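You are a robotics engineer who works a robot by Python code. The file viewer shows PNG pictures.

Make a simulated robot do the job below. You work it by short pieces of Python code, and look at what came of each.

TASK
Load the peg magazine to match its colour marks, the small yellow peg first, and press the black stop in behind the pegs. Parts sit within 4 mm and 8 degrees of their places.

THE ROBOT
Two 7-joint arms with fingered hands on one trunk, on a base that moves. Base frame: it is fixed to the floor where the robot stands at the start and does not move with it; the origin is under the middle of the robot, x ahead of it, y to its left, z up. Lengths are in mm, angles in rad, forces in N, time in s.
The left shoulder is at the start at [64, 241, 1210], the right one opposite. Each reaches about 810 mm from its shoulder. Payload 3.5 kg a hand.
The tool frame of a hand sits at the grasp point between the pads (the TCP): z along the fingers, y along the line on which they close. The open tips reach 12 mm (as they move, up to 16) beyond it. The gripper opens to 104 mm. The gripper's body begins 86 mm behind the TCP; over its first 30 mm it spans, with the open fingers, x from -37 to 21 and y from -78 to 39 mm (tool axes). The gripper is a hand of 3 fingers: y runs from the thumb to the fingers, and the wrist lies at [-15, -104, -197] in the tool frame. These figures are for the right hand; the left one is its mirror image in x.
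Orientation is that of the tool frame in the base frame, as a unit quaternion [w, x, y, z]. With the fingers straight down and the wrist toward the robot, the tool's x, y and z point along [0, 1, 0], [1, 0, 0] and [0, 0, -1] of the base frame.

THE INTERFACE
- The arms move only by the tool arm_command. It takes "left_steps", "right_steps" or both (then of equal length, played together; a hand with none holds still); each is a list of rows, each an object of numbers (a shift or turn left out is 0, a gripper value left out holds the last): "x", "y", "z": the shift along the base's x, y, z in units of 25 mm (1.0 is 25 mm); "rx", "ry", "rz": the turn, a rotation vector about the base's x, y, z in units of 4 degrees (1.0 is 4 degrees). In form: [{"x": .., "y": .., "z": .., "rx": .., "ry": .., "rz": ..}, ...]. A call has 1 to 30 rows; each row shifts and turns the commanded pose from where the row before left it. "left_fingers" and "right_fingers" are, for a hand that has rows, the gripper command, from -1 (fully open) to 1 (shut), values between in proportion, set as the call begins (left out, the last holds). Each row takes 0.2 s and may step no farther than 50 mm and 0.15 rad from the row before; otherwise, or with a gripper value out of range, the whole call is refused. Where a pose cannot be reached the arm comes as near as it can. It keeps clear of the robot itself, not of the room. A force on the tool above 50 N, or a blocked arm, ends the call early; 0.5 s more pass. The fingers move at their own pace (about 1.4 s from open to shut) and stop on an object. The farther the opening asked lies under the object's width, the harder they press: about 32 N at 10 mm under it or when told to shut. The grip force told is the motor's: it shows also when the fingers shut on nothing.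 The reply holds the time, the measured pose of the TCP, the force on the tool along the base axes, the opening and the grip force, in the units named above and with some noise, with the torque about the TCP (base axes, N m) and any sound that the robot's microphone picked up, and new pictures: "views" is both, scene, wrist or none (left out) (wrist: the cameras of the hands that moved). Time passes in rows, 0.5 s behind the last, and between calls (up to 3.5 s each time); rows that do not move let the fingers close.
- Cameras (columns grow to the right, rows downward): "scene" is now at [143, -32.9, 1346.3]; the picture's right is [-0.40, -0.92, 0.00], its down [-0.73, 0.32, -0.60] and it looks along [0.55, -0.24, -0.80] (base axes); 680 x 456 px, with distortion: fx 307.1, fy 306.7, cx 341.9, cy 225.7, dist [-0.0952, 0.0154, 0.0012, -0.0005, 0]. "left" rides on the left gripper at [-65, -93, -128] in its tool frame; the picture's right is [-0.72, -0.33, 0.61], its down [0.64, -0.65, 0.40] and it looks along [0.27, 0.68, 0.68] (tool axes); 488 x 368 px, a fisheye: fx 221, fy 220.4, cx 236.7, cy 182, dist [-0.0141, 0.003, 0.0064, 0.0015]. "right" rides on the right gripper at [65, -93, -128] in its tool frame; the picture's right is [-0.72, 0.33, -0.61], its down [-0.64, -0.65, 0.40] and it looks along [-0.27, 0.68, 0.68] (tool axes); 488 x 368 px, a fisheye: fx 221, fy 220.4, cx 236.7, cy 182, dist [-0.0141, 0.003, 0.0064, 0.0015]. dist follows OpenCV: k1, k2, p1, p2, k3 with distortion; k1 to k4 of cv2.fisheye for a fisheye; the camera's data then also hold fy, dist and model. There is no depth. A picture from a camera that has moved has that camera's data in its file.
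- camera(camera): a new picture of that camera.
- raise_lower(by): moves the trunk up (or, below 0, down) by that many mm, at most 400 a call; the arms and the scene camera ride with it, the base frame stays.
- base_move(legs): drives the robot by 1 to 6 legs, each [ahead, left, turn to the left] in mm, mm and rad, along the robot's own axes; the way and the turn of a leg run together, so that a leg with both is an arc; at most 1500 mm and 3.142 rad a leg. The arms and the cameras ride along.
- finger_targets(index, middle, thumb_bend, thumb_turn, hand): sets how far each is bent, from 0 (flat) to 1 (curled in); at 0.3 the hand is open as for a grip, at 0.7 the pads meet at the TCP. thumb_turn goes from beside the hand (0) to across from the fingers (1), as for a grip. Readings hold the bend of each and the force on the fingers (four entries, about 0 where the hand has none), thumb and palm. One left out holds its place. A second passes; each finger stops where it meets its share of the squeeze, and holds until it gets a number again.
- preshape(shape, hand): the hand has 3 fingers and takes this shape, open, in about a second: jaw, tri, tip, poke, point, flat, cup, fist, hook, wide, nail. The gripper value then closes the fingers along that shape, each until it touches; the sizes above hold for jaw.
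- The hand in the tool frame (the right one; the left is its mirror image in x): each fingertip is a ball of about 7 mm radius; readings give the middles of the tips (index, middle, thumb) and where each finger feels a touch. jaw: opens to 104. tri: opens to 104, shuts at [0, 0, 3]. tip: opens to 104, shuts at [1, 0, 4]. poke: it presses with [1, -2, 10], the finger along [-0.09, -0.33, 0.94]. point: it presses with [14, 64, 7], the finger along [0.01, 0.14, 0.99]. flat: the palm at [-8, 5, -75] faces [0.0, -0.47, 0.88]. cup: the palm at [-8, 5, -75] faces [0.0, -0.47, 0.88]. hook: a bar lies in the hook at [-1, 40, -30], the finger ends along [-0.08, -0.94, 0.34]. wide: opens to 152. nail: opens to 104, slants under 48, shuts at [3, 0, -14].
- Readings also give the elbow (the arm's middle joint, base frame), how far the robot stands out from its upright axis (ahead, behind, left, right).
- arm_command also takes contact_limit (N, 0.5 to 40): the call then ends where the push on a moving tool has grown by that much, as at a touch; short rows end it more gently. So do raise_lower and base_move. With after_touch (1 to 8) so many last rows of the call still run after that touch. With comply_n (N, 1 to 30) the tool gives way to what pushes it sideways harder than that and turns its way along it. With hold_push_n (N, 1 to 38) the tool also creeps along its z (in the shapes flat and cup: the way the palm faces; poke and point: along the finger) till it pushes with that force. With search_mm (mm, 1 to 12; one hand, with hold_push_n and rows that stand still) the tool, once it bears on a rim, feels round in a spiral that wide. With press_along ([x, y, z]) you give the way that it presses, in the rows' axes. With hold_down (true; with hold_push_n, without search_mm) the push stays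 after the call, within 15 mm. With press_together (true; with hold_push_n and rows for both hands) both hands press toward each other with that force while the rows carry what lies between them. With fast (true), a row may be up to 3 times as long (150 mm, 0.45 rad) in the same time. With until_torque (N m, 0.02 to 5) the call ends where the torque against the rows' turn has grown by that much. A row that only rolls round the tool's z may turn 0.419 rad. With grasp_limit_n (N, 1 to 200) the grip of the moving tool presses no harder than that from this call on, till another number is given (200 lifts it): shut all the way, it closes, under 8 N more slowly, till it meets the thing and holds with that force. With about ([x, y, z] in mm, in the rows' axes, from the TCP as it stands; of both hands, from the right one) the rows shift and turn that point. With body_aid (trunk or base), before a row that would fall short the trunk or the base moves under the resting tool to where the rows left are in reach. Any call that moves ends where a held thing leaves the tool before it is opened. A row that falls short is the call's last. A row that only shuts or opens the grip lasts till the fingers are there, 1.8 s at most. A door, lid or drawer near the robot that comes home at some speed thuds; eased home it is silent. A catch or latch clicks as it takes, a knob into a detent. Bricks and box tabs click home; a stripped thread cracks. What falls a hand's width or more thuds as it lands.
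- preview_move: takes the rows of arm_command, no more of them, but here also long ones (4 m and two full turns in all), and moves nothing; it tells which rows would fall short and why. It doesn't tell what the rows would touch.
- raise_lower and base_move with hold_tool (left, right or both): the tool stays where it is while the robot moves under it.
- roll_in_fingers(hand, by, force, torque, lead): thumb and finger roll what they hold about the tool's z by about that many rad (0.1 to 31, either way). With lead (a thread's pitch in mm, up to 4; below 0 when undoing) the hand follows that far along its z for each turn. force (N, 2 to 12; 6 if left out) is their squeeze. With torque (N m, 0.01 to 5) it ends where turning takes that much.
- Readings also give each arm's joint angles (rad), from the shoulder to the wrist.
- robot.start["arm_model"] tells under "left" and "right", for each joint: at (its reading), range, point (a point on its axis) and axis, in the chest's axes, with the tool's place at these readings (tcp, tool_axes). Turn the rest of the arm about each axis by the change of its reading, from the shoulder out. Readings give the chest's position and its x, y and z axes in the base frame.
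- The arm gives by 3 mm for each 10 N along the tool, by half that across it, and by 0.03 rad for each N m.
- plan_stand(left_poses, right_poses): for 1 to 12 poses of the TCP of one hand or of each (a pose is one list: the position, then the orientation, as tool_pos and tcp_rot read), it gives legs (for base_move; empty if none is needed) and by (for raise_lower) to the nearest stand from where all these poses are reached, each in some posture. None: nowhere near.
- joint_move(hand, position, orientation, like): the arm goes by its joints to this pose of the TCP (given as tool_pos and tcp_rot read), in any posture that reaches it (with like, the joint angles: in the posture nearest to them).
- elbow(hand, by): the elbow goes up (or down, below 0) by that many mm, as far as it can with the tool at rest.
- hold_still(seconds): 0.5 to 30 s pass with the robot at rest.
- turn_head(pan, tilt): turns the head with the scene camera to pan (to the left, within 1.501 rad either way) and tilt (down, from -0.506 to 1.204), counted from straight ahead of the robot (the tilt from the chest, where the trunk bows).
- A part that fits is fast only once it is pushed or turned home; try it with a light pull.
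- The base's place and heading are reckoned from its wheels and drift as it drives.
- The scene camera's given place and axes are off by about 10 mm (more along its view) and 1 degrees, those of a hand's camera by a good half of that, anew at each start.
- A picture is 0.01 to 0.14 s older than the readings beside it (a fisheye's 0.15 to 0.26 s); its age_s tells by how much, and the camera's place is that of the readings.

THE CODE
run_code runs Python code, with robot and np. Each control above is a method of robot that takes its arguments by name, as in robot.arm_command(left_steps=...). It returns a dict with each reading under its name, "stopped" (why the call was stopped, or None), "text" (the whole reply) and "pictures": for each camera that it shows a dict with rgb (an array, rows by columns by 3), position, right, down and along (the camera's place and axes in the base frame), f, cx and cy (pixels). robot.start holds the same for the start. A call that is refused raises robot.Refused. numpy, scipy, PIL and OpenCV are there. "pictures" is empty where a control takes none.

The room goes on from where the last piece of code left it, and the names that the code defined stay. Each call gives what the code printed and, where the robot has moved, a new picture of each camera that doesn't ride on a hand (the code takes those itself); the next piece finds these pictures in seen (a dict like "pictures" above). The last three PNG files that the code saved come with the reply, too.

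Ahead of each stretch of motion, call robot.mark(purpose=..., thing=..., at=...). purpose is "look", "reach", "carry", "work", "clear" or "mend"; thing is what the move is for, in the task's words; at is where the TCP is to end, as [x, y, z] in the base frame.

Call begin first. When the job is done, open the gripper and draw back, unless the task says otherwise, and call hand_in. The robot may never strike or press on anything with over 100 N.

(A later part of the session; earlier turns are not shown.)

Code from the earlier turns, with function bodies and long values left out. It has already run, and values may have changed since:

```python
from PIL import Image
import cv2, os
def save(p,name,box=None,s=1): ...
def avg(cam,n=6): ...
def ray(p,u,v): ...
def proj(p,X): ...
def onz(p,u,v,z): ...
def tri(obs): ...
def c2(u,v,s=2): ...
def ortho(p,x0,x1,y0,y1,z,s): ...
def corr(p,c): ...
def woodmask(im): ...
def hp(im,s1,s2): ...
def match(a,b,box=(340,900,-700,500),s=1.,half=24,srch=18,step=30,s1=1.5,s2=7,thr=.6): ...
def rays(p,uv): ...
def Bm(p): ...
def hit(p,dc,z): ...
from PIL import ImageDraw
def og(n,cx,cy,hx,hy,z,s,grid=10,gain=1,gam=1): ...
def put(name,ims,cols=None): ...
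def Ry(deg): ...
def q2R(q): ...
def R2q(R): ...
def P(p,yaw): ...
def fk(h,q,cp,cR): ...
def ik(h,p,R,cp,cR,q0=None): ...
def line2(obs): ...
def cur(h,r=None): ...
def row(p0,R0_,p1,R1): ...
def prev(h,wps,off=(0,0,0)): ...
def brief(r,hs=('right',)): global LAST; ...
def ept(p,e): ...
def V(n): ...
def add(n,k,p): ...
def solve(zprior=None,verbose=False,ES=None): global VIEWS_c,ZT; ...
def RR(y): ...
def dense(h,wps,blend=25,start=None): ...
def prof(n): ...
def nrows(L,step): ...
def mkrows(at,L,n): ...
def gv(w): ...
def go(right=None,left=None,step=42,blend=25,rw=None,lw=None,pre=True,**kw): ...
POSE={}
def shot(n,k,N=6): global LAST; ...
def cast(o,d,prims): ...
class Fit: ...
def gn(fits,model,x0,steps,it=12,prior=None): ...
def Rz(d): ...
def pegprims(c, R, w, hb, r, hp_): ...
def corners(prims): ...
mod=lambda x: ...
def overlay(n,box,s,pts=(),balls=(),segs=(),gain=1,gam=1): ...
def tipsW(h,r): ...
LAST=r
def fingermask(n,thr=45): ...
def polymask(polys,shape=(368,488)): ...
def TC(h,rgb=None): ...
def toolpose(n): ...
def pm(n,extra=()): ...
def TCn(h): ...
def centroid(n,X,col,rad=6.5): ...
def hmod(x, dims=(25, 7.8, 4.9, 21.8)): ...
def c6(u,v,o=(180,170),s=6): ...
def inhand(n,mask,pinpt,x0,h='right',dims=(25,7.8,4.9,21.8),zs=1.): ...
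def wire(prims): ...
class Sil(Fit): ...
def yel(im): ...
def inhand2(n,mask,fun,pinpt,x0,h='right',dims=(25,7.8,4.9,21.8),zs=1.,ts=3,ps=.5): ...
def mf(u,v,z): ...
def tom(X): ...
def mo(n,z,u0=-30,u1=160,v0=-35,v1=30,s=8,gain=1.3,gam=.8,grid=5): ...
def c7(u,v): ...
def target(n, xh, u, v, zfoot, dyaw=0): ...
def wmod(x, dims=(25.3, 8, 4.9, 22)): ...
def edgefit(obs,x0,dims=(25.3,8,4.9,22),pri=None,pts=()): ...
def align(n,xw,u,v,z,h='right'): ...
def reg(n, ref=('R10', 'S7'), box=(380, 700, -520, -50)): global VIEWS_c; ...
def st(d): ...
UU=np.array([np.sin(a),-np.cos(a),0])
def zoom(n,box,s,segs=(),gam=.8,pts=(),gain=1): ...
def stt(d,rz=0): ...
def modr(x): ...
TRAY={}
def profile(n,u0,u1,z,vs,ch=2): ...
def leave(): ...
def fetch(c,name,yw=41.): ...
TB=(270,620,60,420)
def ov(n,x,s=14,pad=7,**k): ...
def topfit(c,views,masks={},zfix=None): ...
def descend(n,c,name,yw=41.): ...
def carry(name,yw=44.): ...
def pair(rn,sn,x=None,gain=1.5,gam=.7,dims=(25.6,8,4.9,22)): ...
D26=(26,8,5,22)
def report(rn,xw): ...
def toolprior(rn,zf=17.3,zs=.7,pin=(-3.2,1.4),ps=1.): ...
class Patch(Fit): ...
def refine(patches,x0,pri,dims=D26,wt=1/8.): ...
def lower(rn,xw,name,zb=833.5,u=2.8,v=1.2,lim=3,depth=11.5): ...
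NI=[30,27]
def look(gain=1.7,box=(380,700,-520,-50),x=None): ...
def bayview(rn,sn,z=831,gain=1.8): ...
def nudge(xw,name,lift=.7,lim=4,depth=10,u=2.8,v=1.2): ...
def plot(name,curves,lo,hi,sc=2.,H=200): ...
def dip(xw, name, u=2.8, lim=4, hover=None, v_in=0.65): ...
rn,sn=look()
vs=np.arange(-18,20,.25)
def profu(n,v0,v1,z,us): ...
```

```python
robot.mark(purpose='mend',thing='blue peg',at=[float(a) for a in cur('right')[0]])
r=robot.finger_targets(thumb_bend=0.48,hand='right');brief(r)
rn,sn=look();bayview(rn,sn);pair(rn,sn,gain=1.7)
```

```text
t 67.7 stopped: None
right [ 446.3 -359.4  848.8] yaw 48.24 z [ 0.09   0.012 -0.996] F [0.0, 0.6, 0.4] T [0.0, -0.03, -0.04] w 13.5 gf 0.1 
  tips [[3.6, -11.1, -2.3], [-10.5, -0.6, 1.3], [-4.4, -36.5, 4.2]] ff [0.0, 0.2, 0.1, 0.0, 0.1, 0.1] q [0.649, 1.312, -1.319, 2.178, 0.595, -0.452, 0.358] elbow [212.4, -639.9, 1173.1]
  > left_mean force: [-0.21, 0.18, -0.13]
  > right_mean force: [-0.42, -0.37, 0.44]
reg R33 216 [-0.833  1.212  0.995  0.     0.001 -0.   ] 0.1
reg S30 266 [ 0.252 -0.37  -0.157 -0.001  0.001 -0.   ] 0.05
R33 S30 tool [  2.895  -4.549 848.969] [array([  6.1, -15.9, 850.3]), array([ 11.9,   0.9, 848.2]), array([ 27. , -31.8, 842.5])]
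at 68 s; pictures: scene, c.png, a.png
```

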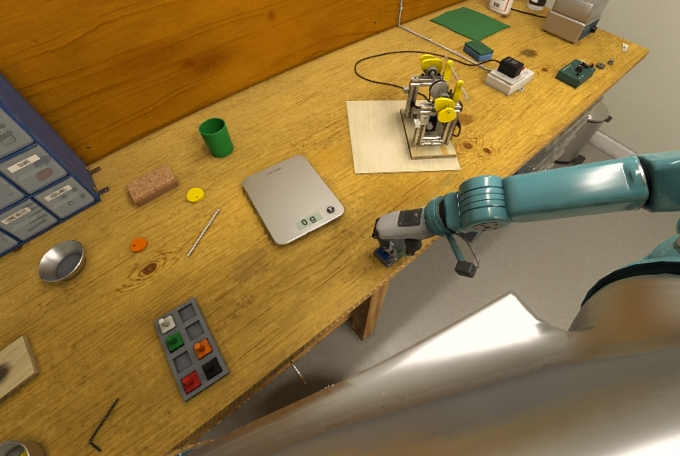

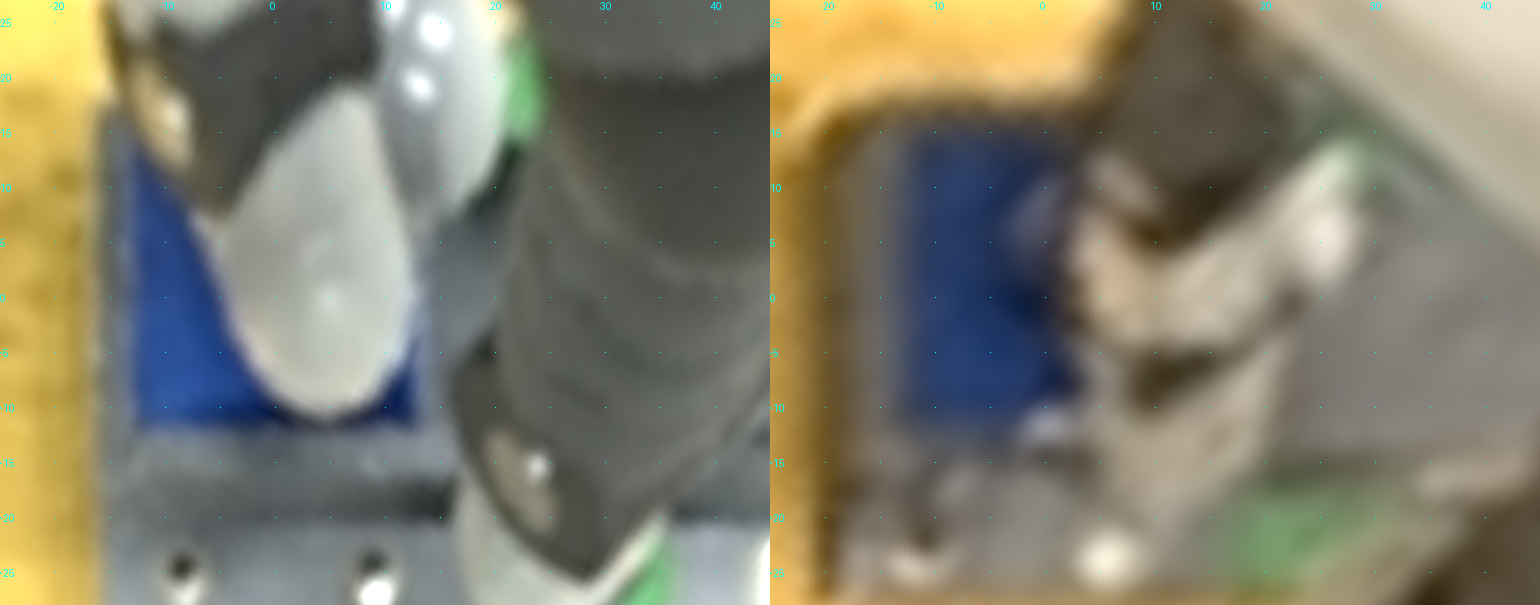

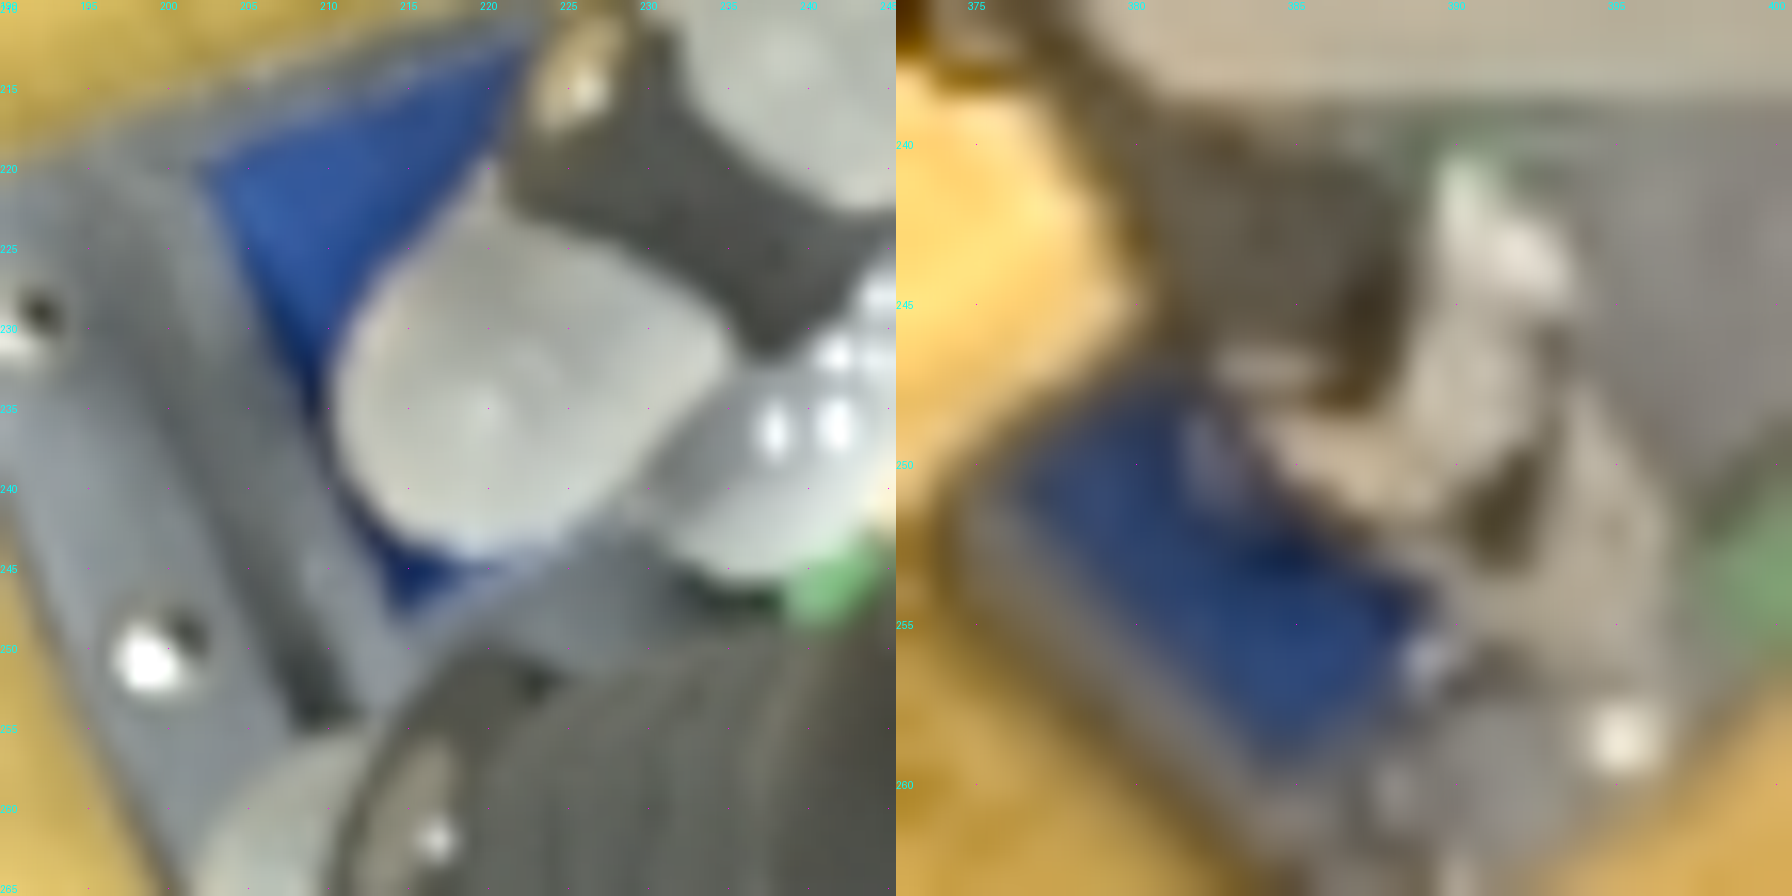

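```python
robot.mark(purpose='clear',thing='blue peg',at=[float(a) for a in cur('right')[0]+[0,0,19]])
r=robot.arm_command(right_steps=[st([0,0,3]),st([0,0,7]),st([0,0,9])]);brief(r)
rn,sn=look();bayview(rn,sn,832);pair(rn,sn,[0.6,1.25,831.8,0,0,0],gain=1.7,dims=D26)
```

```text
t 68.7 stopped: None
right [ 444.7 -359.2  865.8] yaw 48.24 z [ 0.09   0.012 -0.996] F [0.6, 0.3, -1.2] T [-0.04, 0.01, 0.01] w 14.9 gf 0.0 
  tips [[3.6, -11.1, -2.3], [-10.5, -0.6, 1.3], [-5.3, -38.6, 2.8]] ff [0.0, 0.0, 0.0, 0.0, 0.0, 0.0] q [0.679, 1.346, -1.309, 2.227, 0.646, -0.482, 0.342] elbow [211.0, -643.1, 1181.9]
  > right joints allow a turn about the tool's z of: [1.745, 0.0]
reg R34 227 [-0.007  0.751  0.168  0.002 -0.001  0.001] 0.1
reg S31 259 [ 0.179 -0.393 -0.284 -0.001  0.001 -0.001] 0.05
R34 S31 tool [  2.907  -4.824 866.301] [array([  6.1, -16.2, 867.6]), array([ 12. ,   0.7, 865.6]), array([ 29. , -33.5, 861.2])]
at 69 s; pictures: scene, c.png, a.png
```

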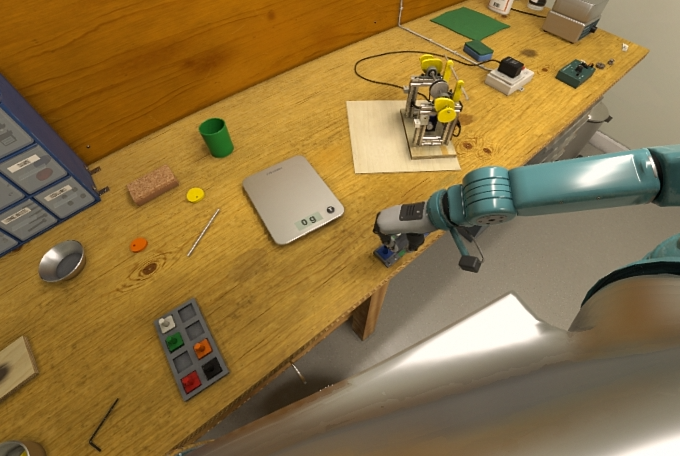

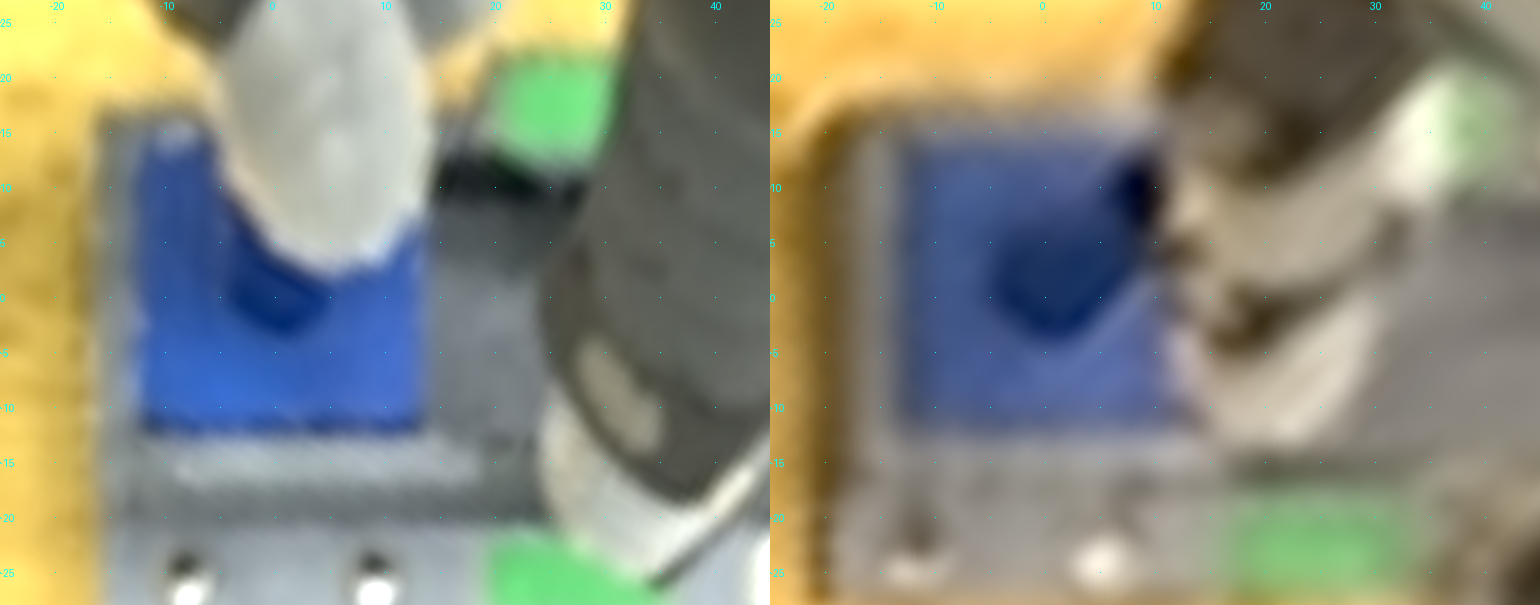

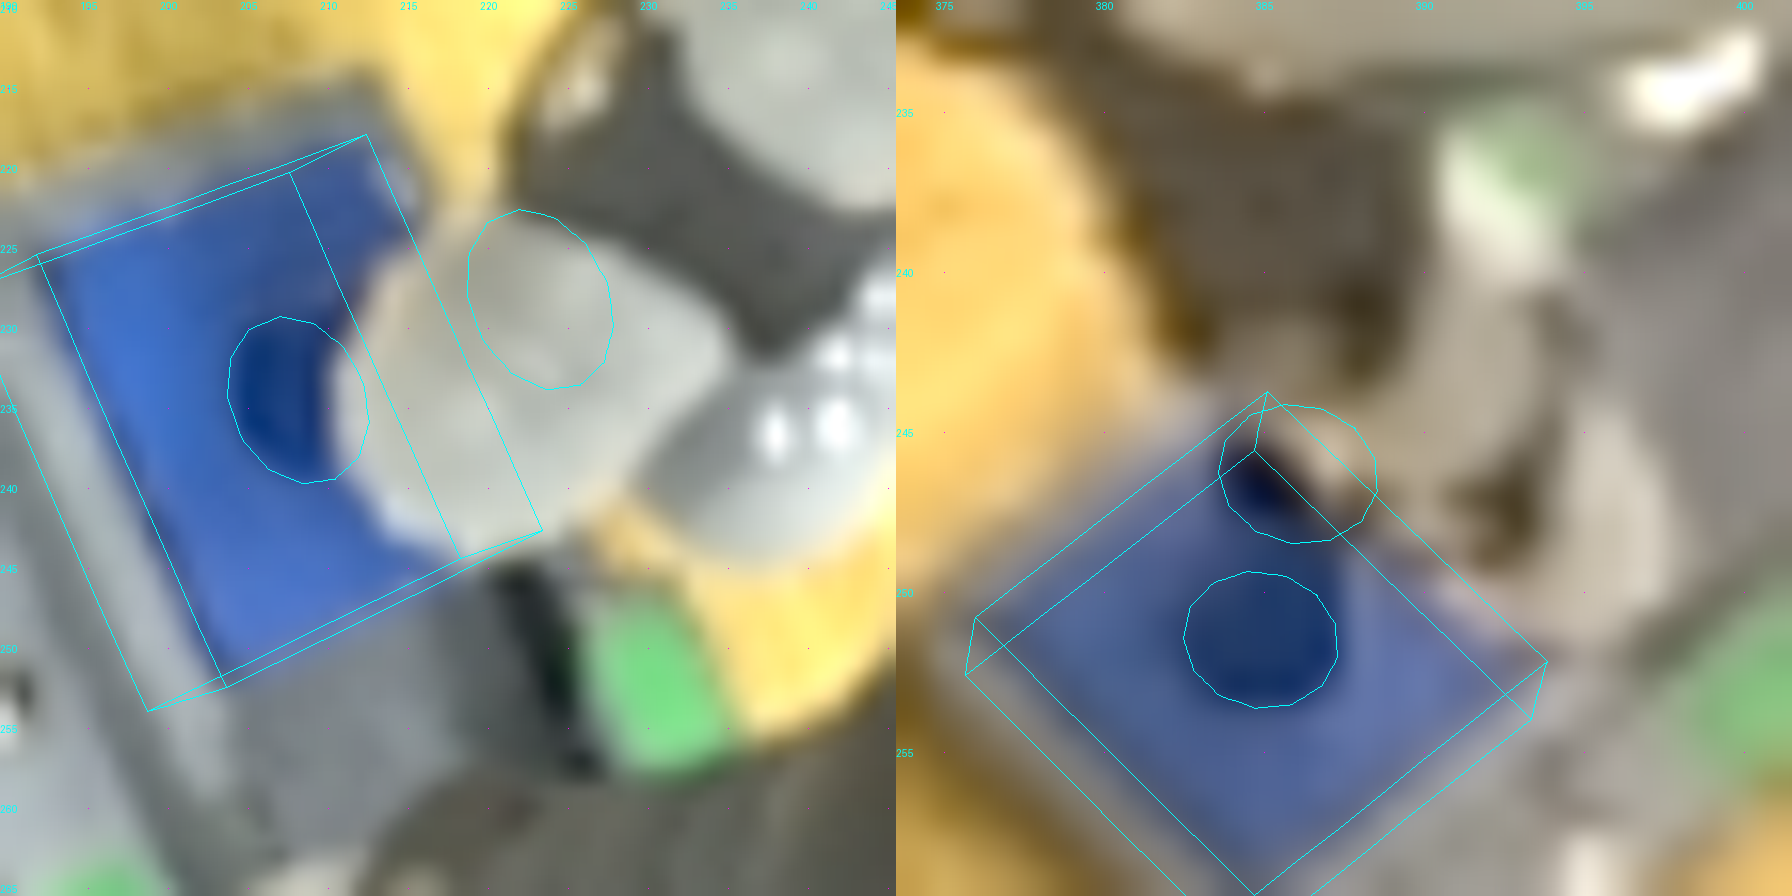

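```python
def push(rn,name,ufinal,u0,yw=44.,setf=True,zi=843.8):
    if setf:
        r=robot.finger_targets(index=0.72,middle=0.5,thumb_bend=0.46,hand='right');brief(r)
    pc,Rc=toolpose(rn);off=pc-cur('right',POSE[rn])[0];it=np.array(LAST['right_fingertips'][0]);R=Ry(yw)
    tp=lambda u,z:mf(u,1.25,z)-R@it-off
    p,_=cur('right');robot.mark(purpose='work',thing=name,at=[float(a) for a in tp(ufinal-8,zi)])
    w=[(tp(u0-13.5,max(p[2]-2,zi+2)),yw),(tp(u0-13.5,zi),yw)] if p[2]>855 else [(tp(u0-12.5,zi),yw)]
    go(right=w,step=12,blend=6)
    L=ufinal-8-(u0-13.5)+3;k=int(np.ceil((L-8)/5));rows=[st(3*UU)]+[st((L-8)/k*UU)]*k+[st(2.5*UU)]*2
    r=robot.arm_command(right_steps=rows,contact_limit=4);brief(r)
def magview(rn,sn): put('c.png',[mo(n,835,u0=-25,u1=165,v0=-30,v1=35,s=7,gain=1.5) for n in (rn,sn)],1)
robot.mark(purpose='reach',thing='blue peg',at=[float(a) for a in mf(-7,2.8,845)])
push(rn,'blue peg',108.2,0.6)
rn,sn=look(box=(420,750,-600,-150));magview(rn,sn)
```

```text
t 70.0 stopped: None
right [ 444.8 -359.1  866. ] yaw 48.24 z [ 0.088  0.013 -0.996] F [0.2, -0.2, -0.1] T [0.01, -0.01, 0.02] w 27.9 gf 0.1 
  tips [[4.8, 2.3, 0.9], [-10.2, 18.9, 3.1], [-4.7, -40.2, 3.0]] ff [0.1, 0.1, 0.1, 0.0, 0.0, 0.0] q [0.681, 1.347, -1.309, 2.227, 0.646, -0.48, 0.342] elbow [211.0, -643.1, 1181.9]
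  > left_mean force: [-0.1, 0.19, 0.02]
  > right_mean force: [0.25, 0.04, -0.06]
rows 7
t 71.9 stopped: None
right [ 449.6 -348.   845.9] yaw 44.36 z [ 0.008 -0.006 -1.   ] F [0.1, 1.2, 0.0] T [-0.01, 0.0, -0.02] w 27.1 gf 0.1 
  tips [[4.8, 2.3, 0.9], [-10.3, 32.7, 3.8], [-4.6, -39.3, 1.7]] ff [0.0, 0.1, 0.0, 0.0, 0.1, 0.1] q [0.681, 1.243, -1.302, 2.168, 0.663, -0.588, 0.398] elbow [229.1, -630.3, 1159.6]
  > right joints allow a turn about the tool's z of: [2.094, -4.014]
t 77.6 stopped: stopped in row 25 (right hand): the force on the tool changed by as much as was asked; the commanded pose now lies on the row's line, as far along as the tool got
right [ 478.3 -455.6  845.3] yaw 44.46 z [ 0.009  0.001 -1.   ] F [-0.3, 2.8, 0.9] T [0.03, 0.01, -0.01] w 27.0 gf 1.1 
  tips [[6.1, 0.9, 2.0], [-10.3, 32.7, 3.8], [-4.6, -39.3, 1.7]] ff [2.3, 0.1, 0.0, 0.0, 0.0, 0.0] q [0.805, 1.403, -1.384, 1.909, 1.454, -0.375, -0.393] elbow [206.1, -646.2, 1197.3]
  > right_touch: [[0.8, -0.4, 1.4], -, -]
  > right joints allow a turn about the tool's z of: [0.0, 0.0]
  > stopped in row 25 (right hand): the force on the tool changed by as much as was asked; the commanded pose now lies on the row's line, as far along as the tool got
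reg R35 103 [ 0.37   1.635  0.498  0.002 -0.004  0.001] 0.08
reg S32 261 [ 0.167 -0.252 -0.189 -0.001  0.001 -0.   ] 0.05
R35 S32 tool [104.91    3.471 845.825] [array([ 99.2,   1.2, 843.8]), array([ 97.3,  36.9, 842.3]), array([128.8, -28.1, 843.9])]
at 78 s; pictures: scene, c.png
```

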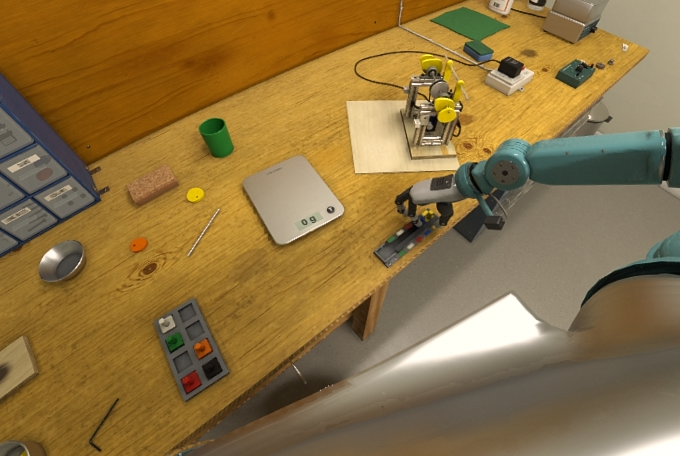

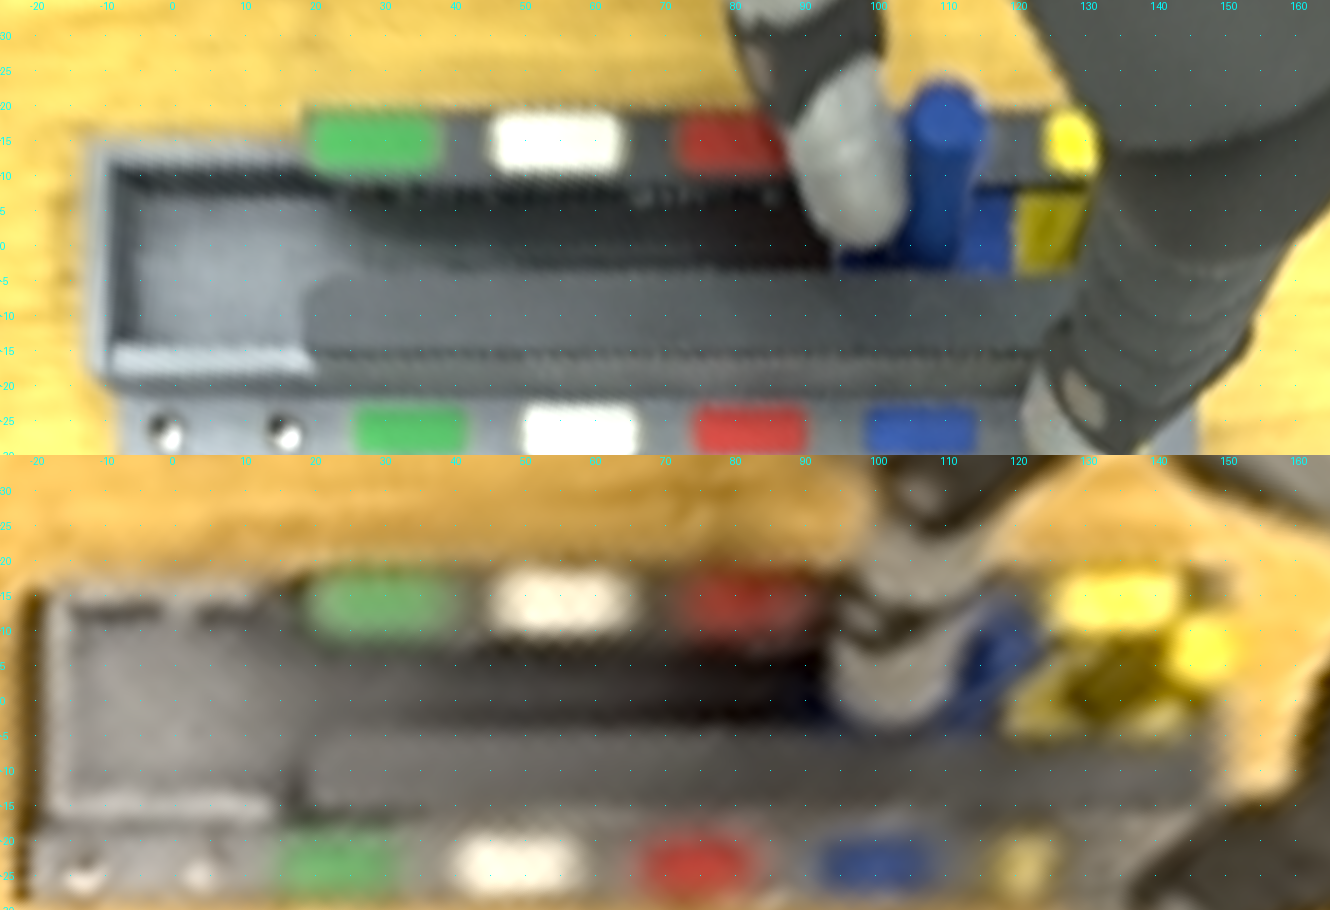

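```python
leave()
robot.mark(purpose='reach',thing='red peg',at=[float(TRAY['r'][0]),float(TRAY['r'][1]),869])
r=robot.preshape(shape='tip',hand='right');brief(r);print(r['right_bend'])
fetch('r','red peg');print(LAST['right_bend'])
shot('R40','right');reg('R40',ref=('R26','S7'),box=TB);NI[0]=41
put('a.png',[overlay('R40',(170,180,290,290),8,balls=[(toolpose('R40')[0]+toolpose('R40')[1]@np.array(t),7) for t in LAST['right_fingertips']],segs=wire(pegprims(np.array([*TRAY['r'][:2],830.8]),Rz(TRAY['r'][3]),26,8,5,22)),gain=1.4)])
```

```text
t 78.8 stopped: None
right [ 474.4 -442.3  877.1] yaw 43.84 z [ 0.006 -0.001 -1.   ] F [-0.8, -0.1, -0.3] T [0.01, 0.0, -0.03] w 27.5 gf 0.0 
  tips [[4.8, 2.9, 2.7], [-10.3, 32.7, 3.8], [-4.6, -39.3, 1.7]] ff [0.0, 0.0, 0.1, 0.1, 0.0, 0.1] q [0.833, 1.454, -1.346, 2.028, 1.335, -0.442, -0.218] elbow [201.1, -653.5, 1213.7]
  > right joints allow a turn about the tool's z of: [0.0, 0.0]
t 79.7 stopped: None
right [ 475.5 -443.1  877.3] yaw 43.84 z [ 0.006 -0.001 -1.   ] F [-0.2, -0.3, 1.0] T [0.0, -0.02, 0.0] w 91.5 gf 0.0 
  tips [[-0.4, 56.6, 3.0], [-9.1, -4.0, -42.2], [1.1, -59.6, 2.2]] ff [0.0, 0.0, 0.1, 0.0, 0.0, 0.0] q [0.833, 1.452, -1.346, 2.026, 1.34, -0.442, -0.223] elbow [201.1, -653.5, 1213.7]
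[0.32, 0.9, 0.34, 0.97]
right hand would fall short: row 11, 12 (row 11: the arm would meet the robot's body; short by 20.0 mm and 0.0 rad; another posture of the arm reaches the last pose; with body_aid the robot looks for a place from which the rows are in reach)
right fingertips at the last pose, as now bent (base frame): [[415.0, 100.0, 867.0], [374.0, 53.0, 913.0], [327.0, 23.0, 867.0]]
Traceback (most recent call last):
  File "code81", line 5, in <module>
    fetch('r','red peg');print(LAST['right_bend'])
    ~~~~~^^^^^^^^^^^^^^^
  File "code63", line 9, in fetch
    go(right=[([455,-200,900],35),(tg+[4,-25,22],yw),(tg,yw)],step=44,blend=30,rw=21)
    ~~^^^^^^^^^^^^^^^^^^^^^^^^^^^^^^^^^^^^^^^^^^^^^^^^^^^^^^^^^^^^^^^^^^^^^^^^^^^^^^^
  File "code15", line 28, in go
    if 'fall short' in t: print(t);raise RuntimeError('short')
                                   ^^^^^^^^^^^^^^^^^^^^^^^^^^^
RuntimeError: short
at 80 s; pictures: scene
```

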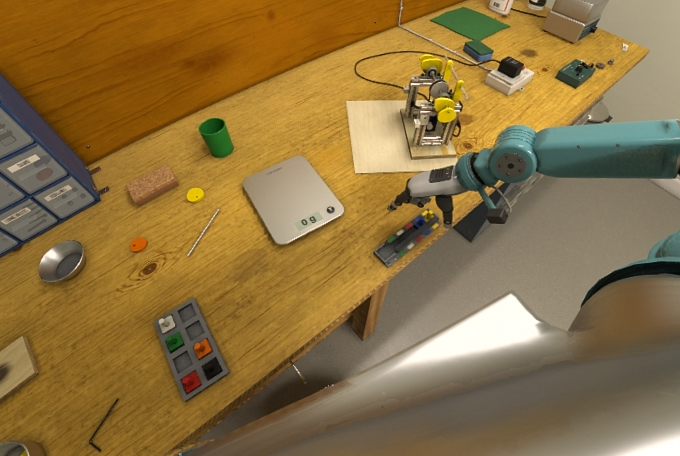

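```python
def fetch(c,name,yw=41.,rw=24,pin=(0.6,0.)):
    x=TRAY[c];tg=np.array([x[0],x[1],869.])-Ry(yw)@[pin[0],pin[1],0]
    opts=[[([470,-200,900],40),(tg+[25,-40,22],yw),(tg,yw)],[([490,-180,900],44),(tg+[45,-30,22],yw),(tg,yw)],[([480,-200,900],55),(tg+[40,-45,22],yw+20),(tg,yw)]]
    for w in opts:
        at,L=dense('right',w,30);t=robot.preview_move(right_steps=mkrows(at,L,nrows(L,44)))['text'];print(t.split('\n')[0])
        if 'fall short' not in t: break
    else: raise RuntimeError
    robot.mark(purpose='reach',thing=name,at=[float(a) for a in tg])
    go(right=w,step=44,blend=30,rw=rw)
fetch('r','red peg');print(LAST['right_bend'])
shot('R40','right');reg('R40',ref=('R26','S7'),box=TB);NI[0]=41
put('a.png',[overlay('R40',(170,180,290,290),8,balls=[(toolpose('R40')[0]+toolpose('R40')[1]@np.array(t),7) for t in LAST['right_fingertips']],segs=wire(pegprims(np.array([*TRAY['r'][:2],830.8]),Rz(TRAY['r'][3]),26,8,5,22)),gain=1.4)])
```

```text
every row is in reach
rows 15
t 85.7 stopped: None
right [374.5  60.9 870.5] yaw 41.23 z [-0.001  0.003 -1.   ] F [0.4, -1.0, -1.1] T [-0.01, 0.0, 0.0] w 22.5 gf 0.1 
  tips [[0.1, 19.0, 3.9], [-9.2, -4.2, -46.0], [0.3, -20.4, 3.2]] ff [0.0, 0.0, 0.1, 0.0, 0.0, 0.0] q [0.735, -0.115, -1.546, 1.754, 0.127, -1.463, 0.972] elbow [331.7, -293.7, 1019.2]
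  > right joints allow a turn about the tool's z of: [0.0, -2.094]
[0.6, 0.93, 0.62, 1.0]
reg R40 232 [ 0.69   0.274 -0.866  0.001  0.002 -0.002] 0.09
at 86 s; pictures: scene, a.png
```

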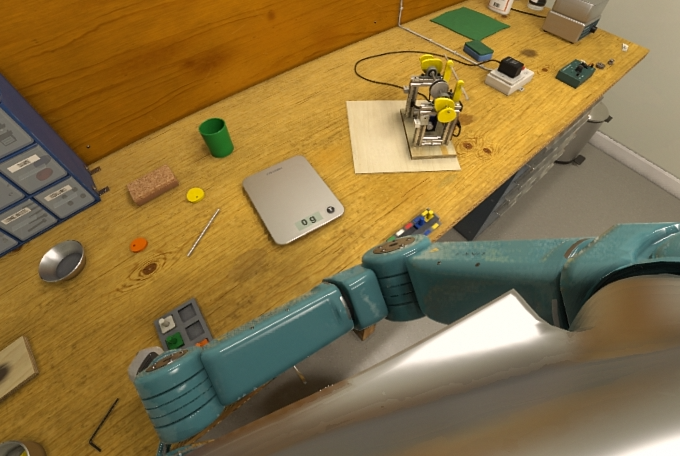

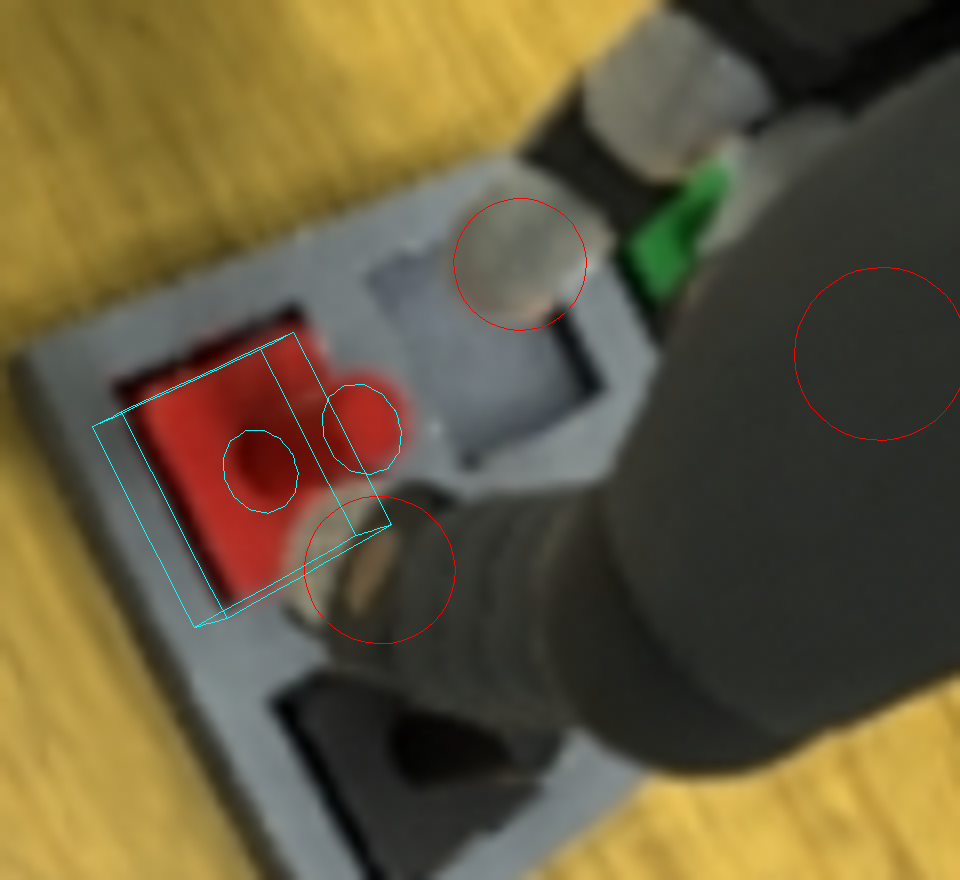

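```python
TM=polymask([[(203,252),(206,243),(213,238),(225,238),(245,238),(245,275),(205,265)]])
def redfit(c,n,fun,mask,z=831.5):
    x=np.array([*TRAY[c][:2],z,TRAY[c][3]]);m=lambda x:[('box',x[:3]-[0,0,.1],Rz(x[3]),np.array([13,13,.1])),('cyl',x[:3]+[0,0,11],Rz(x[3]),np.array([5,11]))]
    for _ in range(3):
        f=Fit(n,corners(m(x)),pad=2,mask=mask);x,e=gn([f],m,x,[.3,.3,0,1])
    print(c,n,x,e);return x
for z in (830.8,831.8):
    redfit('r','R26',None,None,z);x=redfit('r','R40',None,TM,z)
put('a.png',[ov('R40',x,gain=1.3),ov('R26',x,gain=1.3)])
```

```text
r R26 [374.057  62.16  830.8    10.695] 7.7144901365412135
r R40 [375.389  63.115 830.8     8.693] 7.999876422815565
r R26 [373.484  61.986 831.8    10.364] 7.777183608976874
r R40 [375.114  63.268 831.8     9.995] 8.194325773523817
at 86 s; pictures: a.png
```

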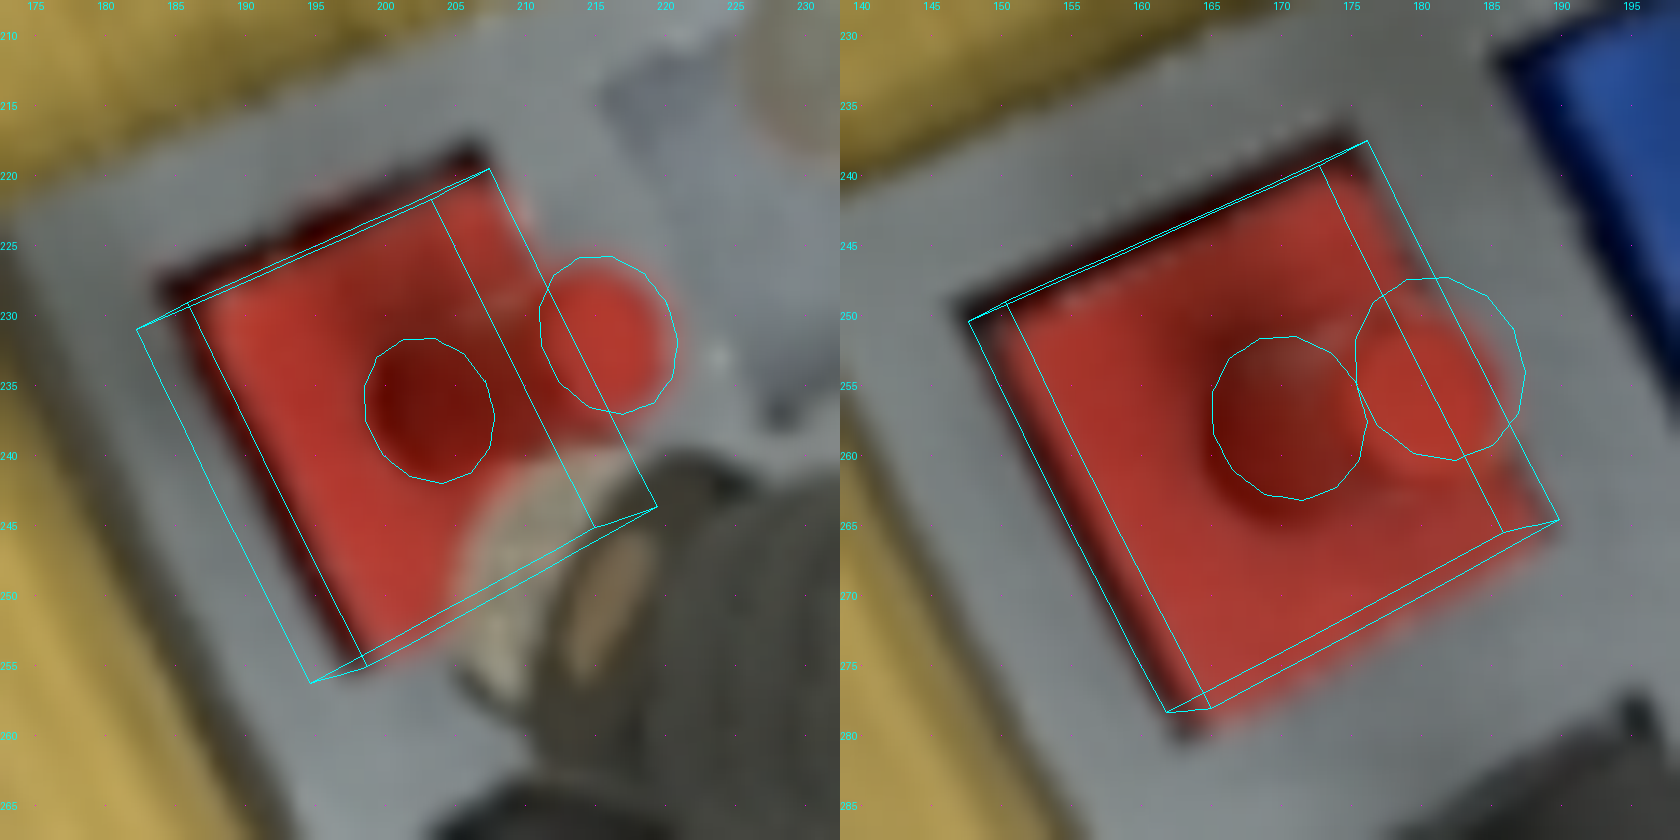

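```python
TRAY['r'][:4]=[375.2,63.0,831.3,10]
def descend(n,c,name,yw=41.,pin=(0.9,-.6,16.8)):
    pc,Rc=toolpose(n);pr_,Rr=cur('right');x=TRAY[c]
    tg=np.array(x[:3])-Rc@np.array(pin);tg=pr_+(tg-pc)
    robot.mark(purpose='reach',thing=name,at=[float(a) for a in tg])
    go(right=[(tg,yw)],step=10)
    rn='R%d'%NI[0];NI[0]+=1;shot(rn,'right');reg(rn,ref=(n,'S7'),box=TB)
    pc,Rc=toolpose(rn);print(rn,pc,'pin in tool',Rc.T@(TRAY[c][:3]-pc))
    put('a.png',[ov(rn,TRAY[c],gain=1.4)]);return rn
rn=descend('R40','r','red peg')
```

```text
rows 4
t 86.8 stopped: None
right [374.6  63.5 845.3] yaw 40.71 z [-0.002  0.001 -1.   ] F [-0.3, 0.0, 0.8] T [-0.02, -0.02, -0.03] w 22.5 gf 0.1 
  tips [[0.1, 19.0, 3.9], [-9.2, -4.2, -46.0], [0.3, -20.4, 3.2]] ff [0.0, 0.0, 0.1, 0.1, 0.0, 0.0] q [0.705, -0.112, -1.566, 1.686, 0.094, -1.395, 0.983] elbow [326.1, -294.3, 1013.3]
  > right joints allow a turn about the tool's z of: [0.175, -1.92]
reg R41 233 [ 0.12  -0.223 -1.7    0.002 -0.002  0.001] 0.08
R41 [374.877  62.57  847.619] pin in tool [ 0.107  0.54  16.318]
at 87 s; pictures: scene, a.png
```

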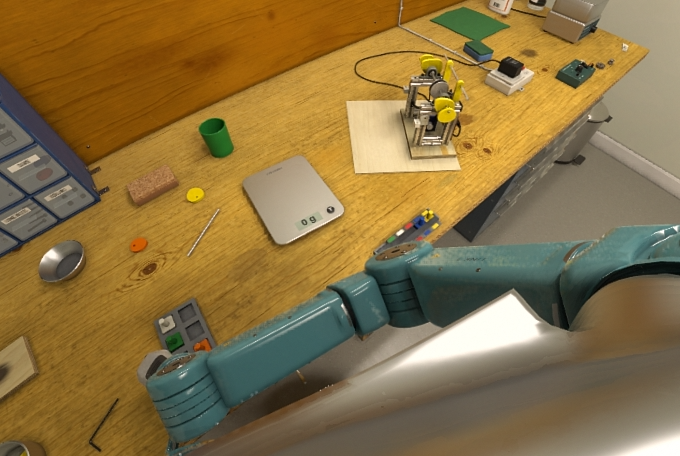

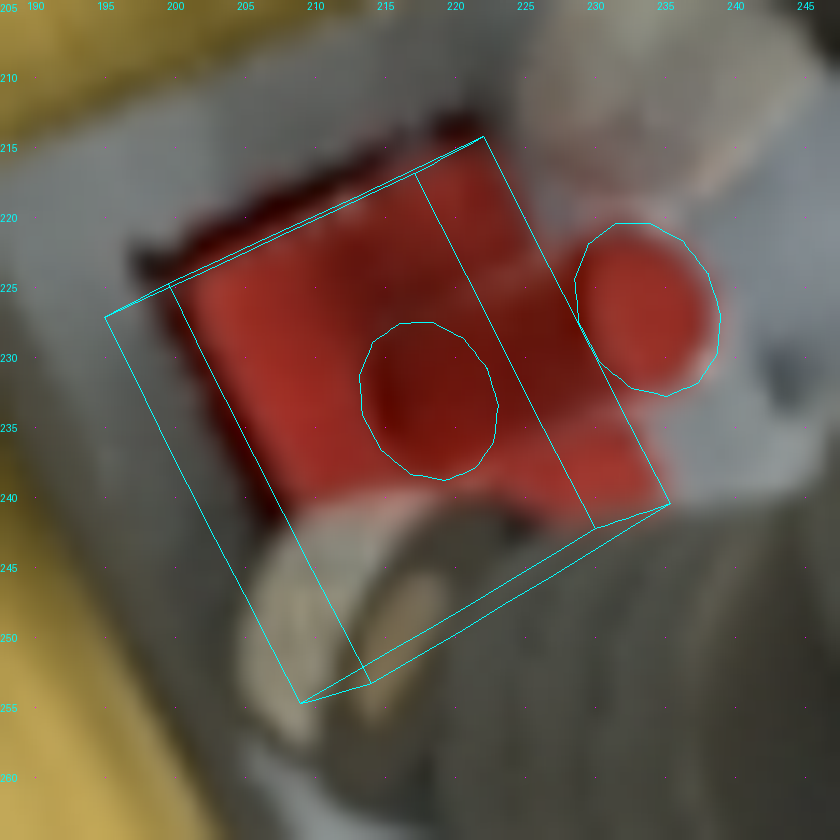

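```python
r=robot.arm_command(right_steps=[{}],right_fingers=1,grasp_limit_n=10);brief(r)
rn='R%d'%NI[0];NI[0]+=1;shot(rn,'right');reg(rn,ref=('R40','S7'),box=TB)
put('a.png',[ov(rn,TRAY['r'],gain=1.4)])
```

```text
t 88.4 stopped: None
right [374.6  63.6 845.5] yaw 40.71 z [-0.002  0.001 -1.   ] F [-0.3, -0.2, -0.6] T [-0.02, -0.02, -0.01] w 4.2 gf 4.0 
  tips [[0.9, 9.0, 3.9], [-9.1, -4.2, -52.5], [-0.4, -11.1, 3.0]] ff [3.7, 0.0, 0.0, 0.1, 3.6, 0.0] q [0.705, -0.112, -1.566, 1.688, 0.094, -1.395, 0.983] elbow [326.1, -294.3, 1013.3]
  > left_mean force: [-0.1, -0.06, 0.13]
  > right_mean force: [0.06, 0.07, 0.31]
  > right_touch: [[-1.1, 4.3, 3.3], -, [-3.4, -4.9, 3.3]]
  > right joints allow a turn about the tool's z of: [0.175, -1.92]
reg R42 234 [-0.884 -0.54  -0.408  0.002 -0.001  0.001] 0.08
at 88 s; pictures: scene, a.png
```

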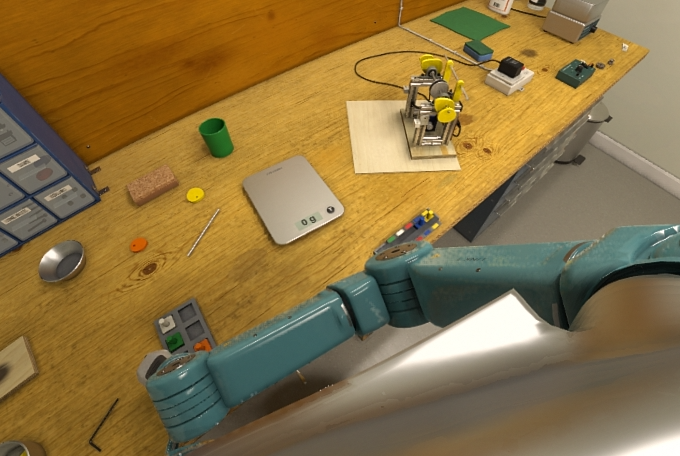

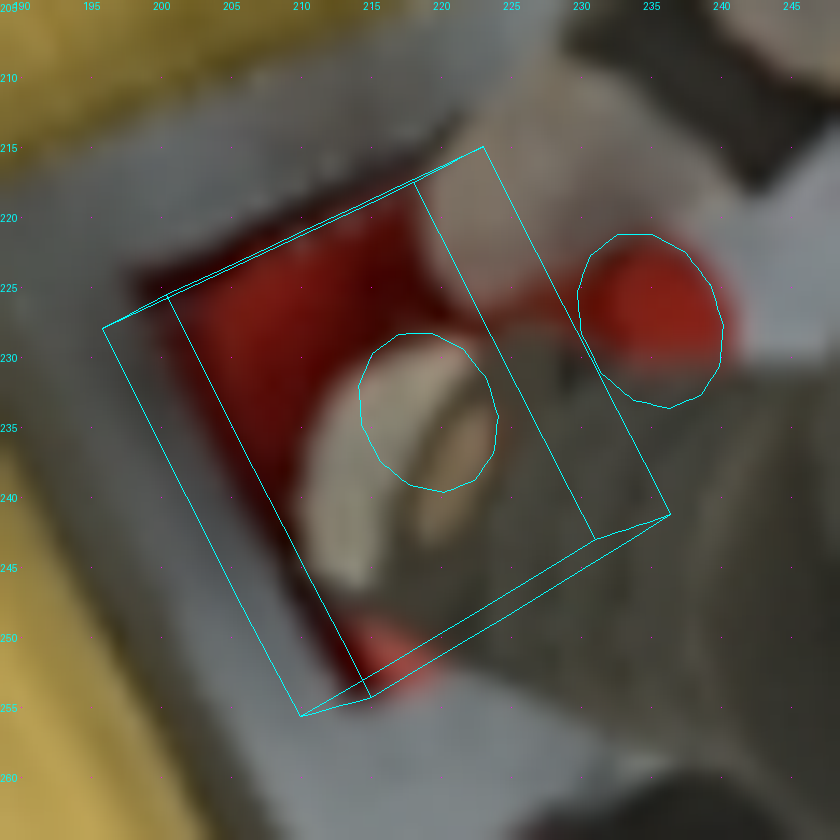

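```python
import inspect
r=robot.camera(camera='right');print(r['text'])
rn='R%d'%NI[0];NI[0]+=1;shot(rn,'right');reg(rn,ref=('R40','S7'),box=TB)
from PIL import Image
Image.fromarray(np.clip(V(rn)['rgb'],0,255).astype(np.uint8)).resize((976,736),Image.BICUBIC).save('b.png')
put('a.png',[zoom(rn,(180,190,260,270),11,gain=1.4)])
print(rn)
```

```text
taken
reg R43 235 [-0.863 -0.508 -0.383  0.002 -0.001  0.001] 0.08
R43
at 88 s; pictures: b.png, a.png
```

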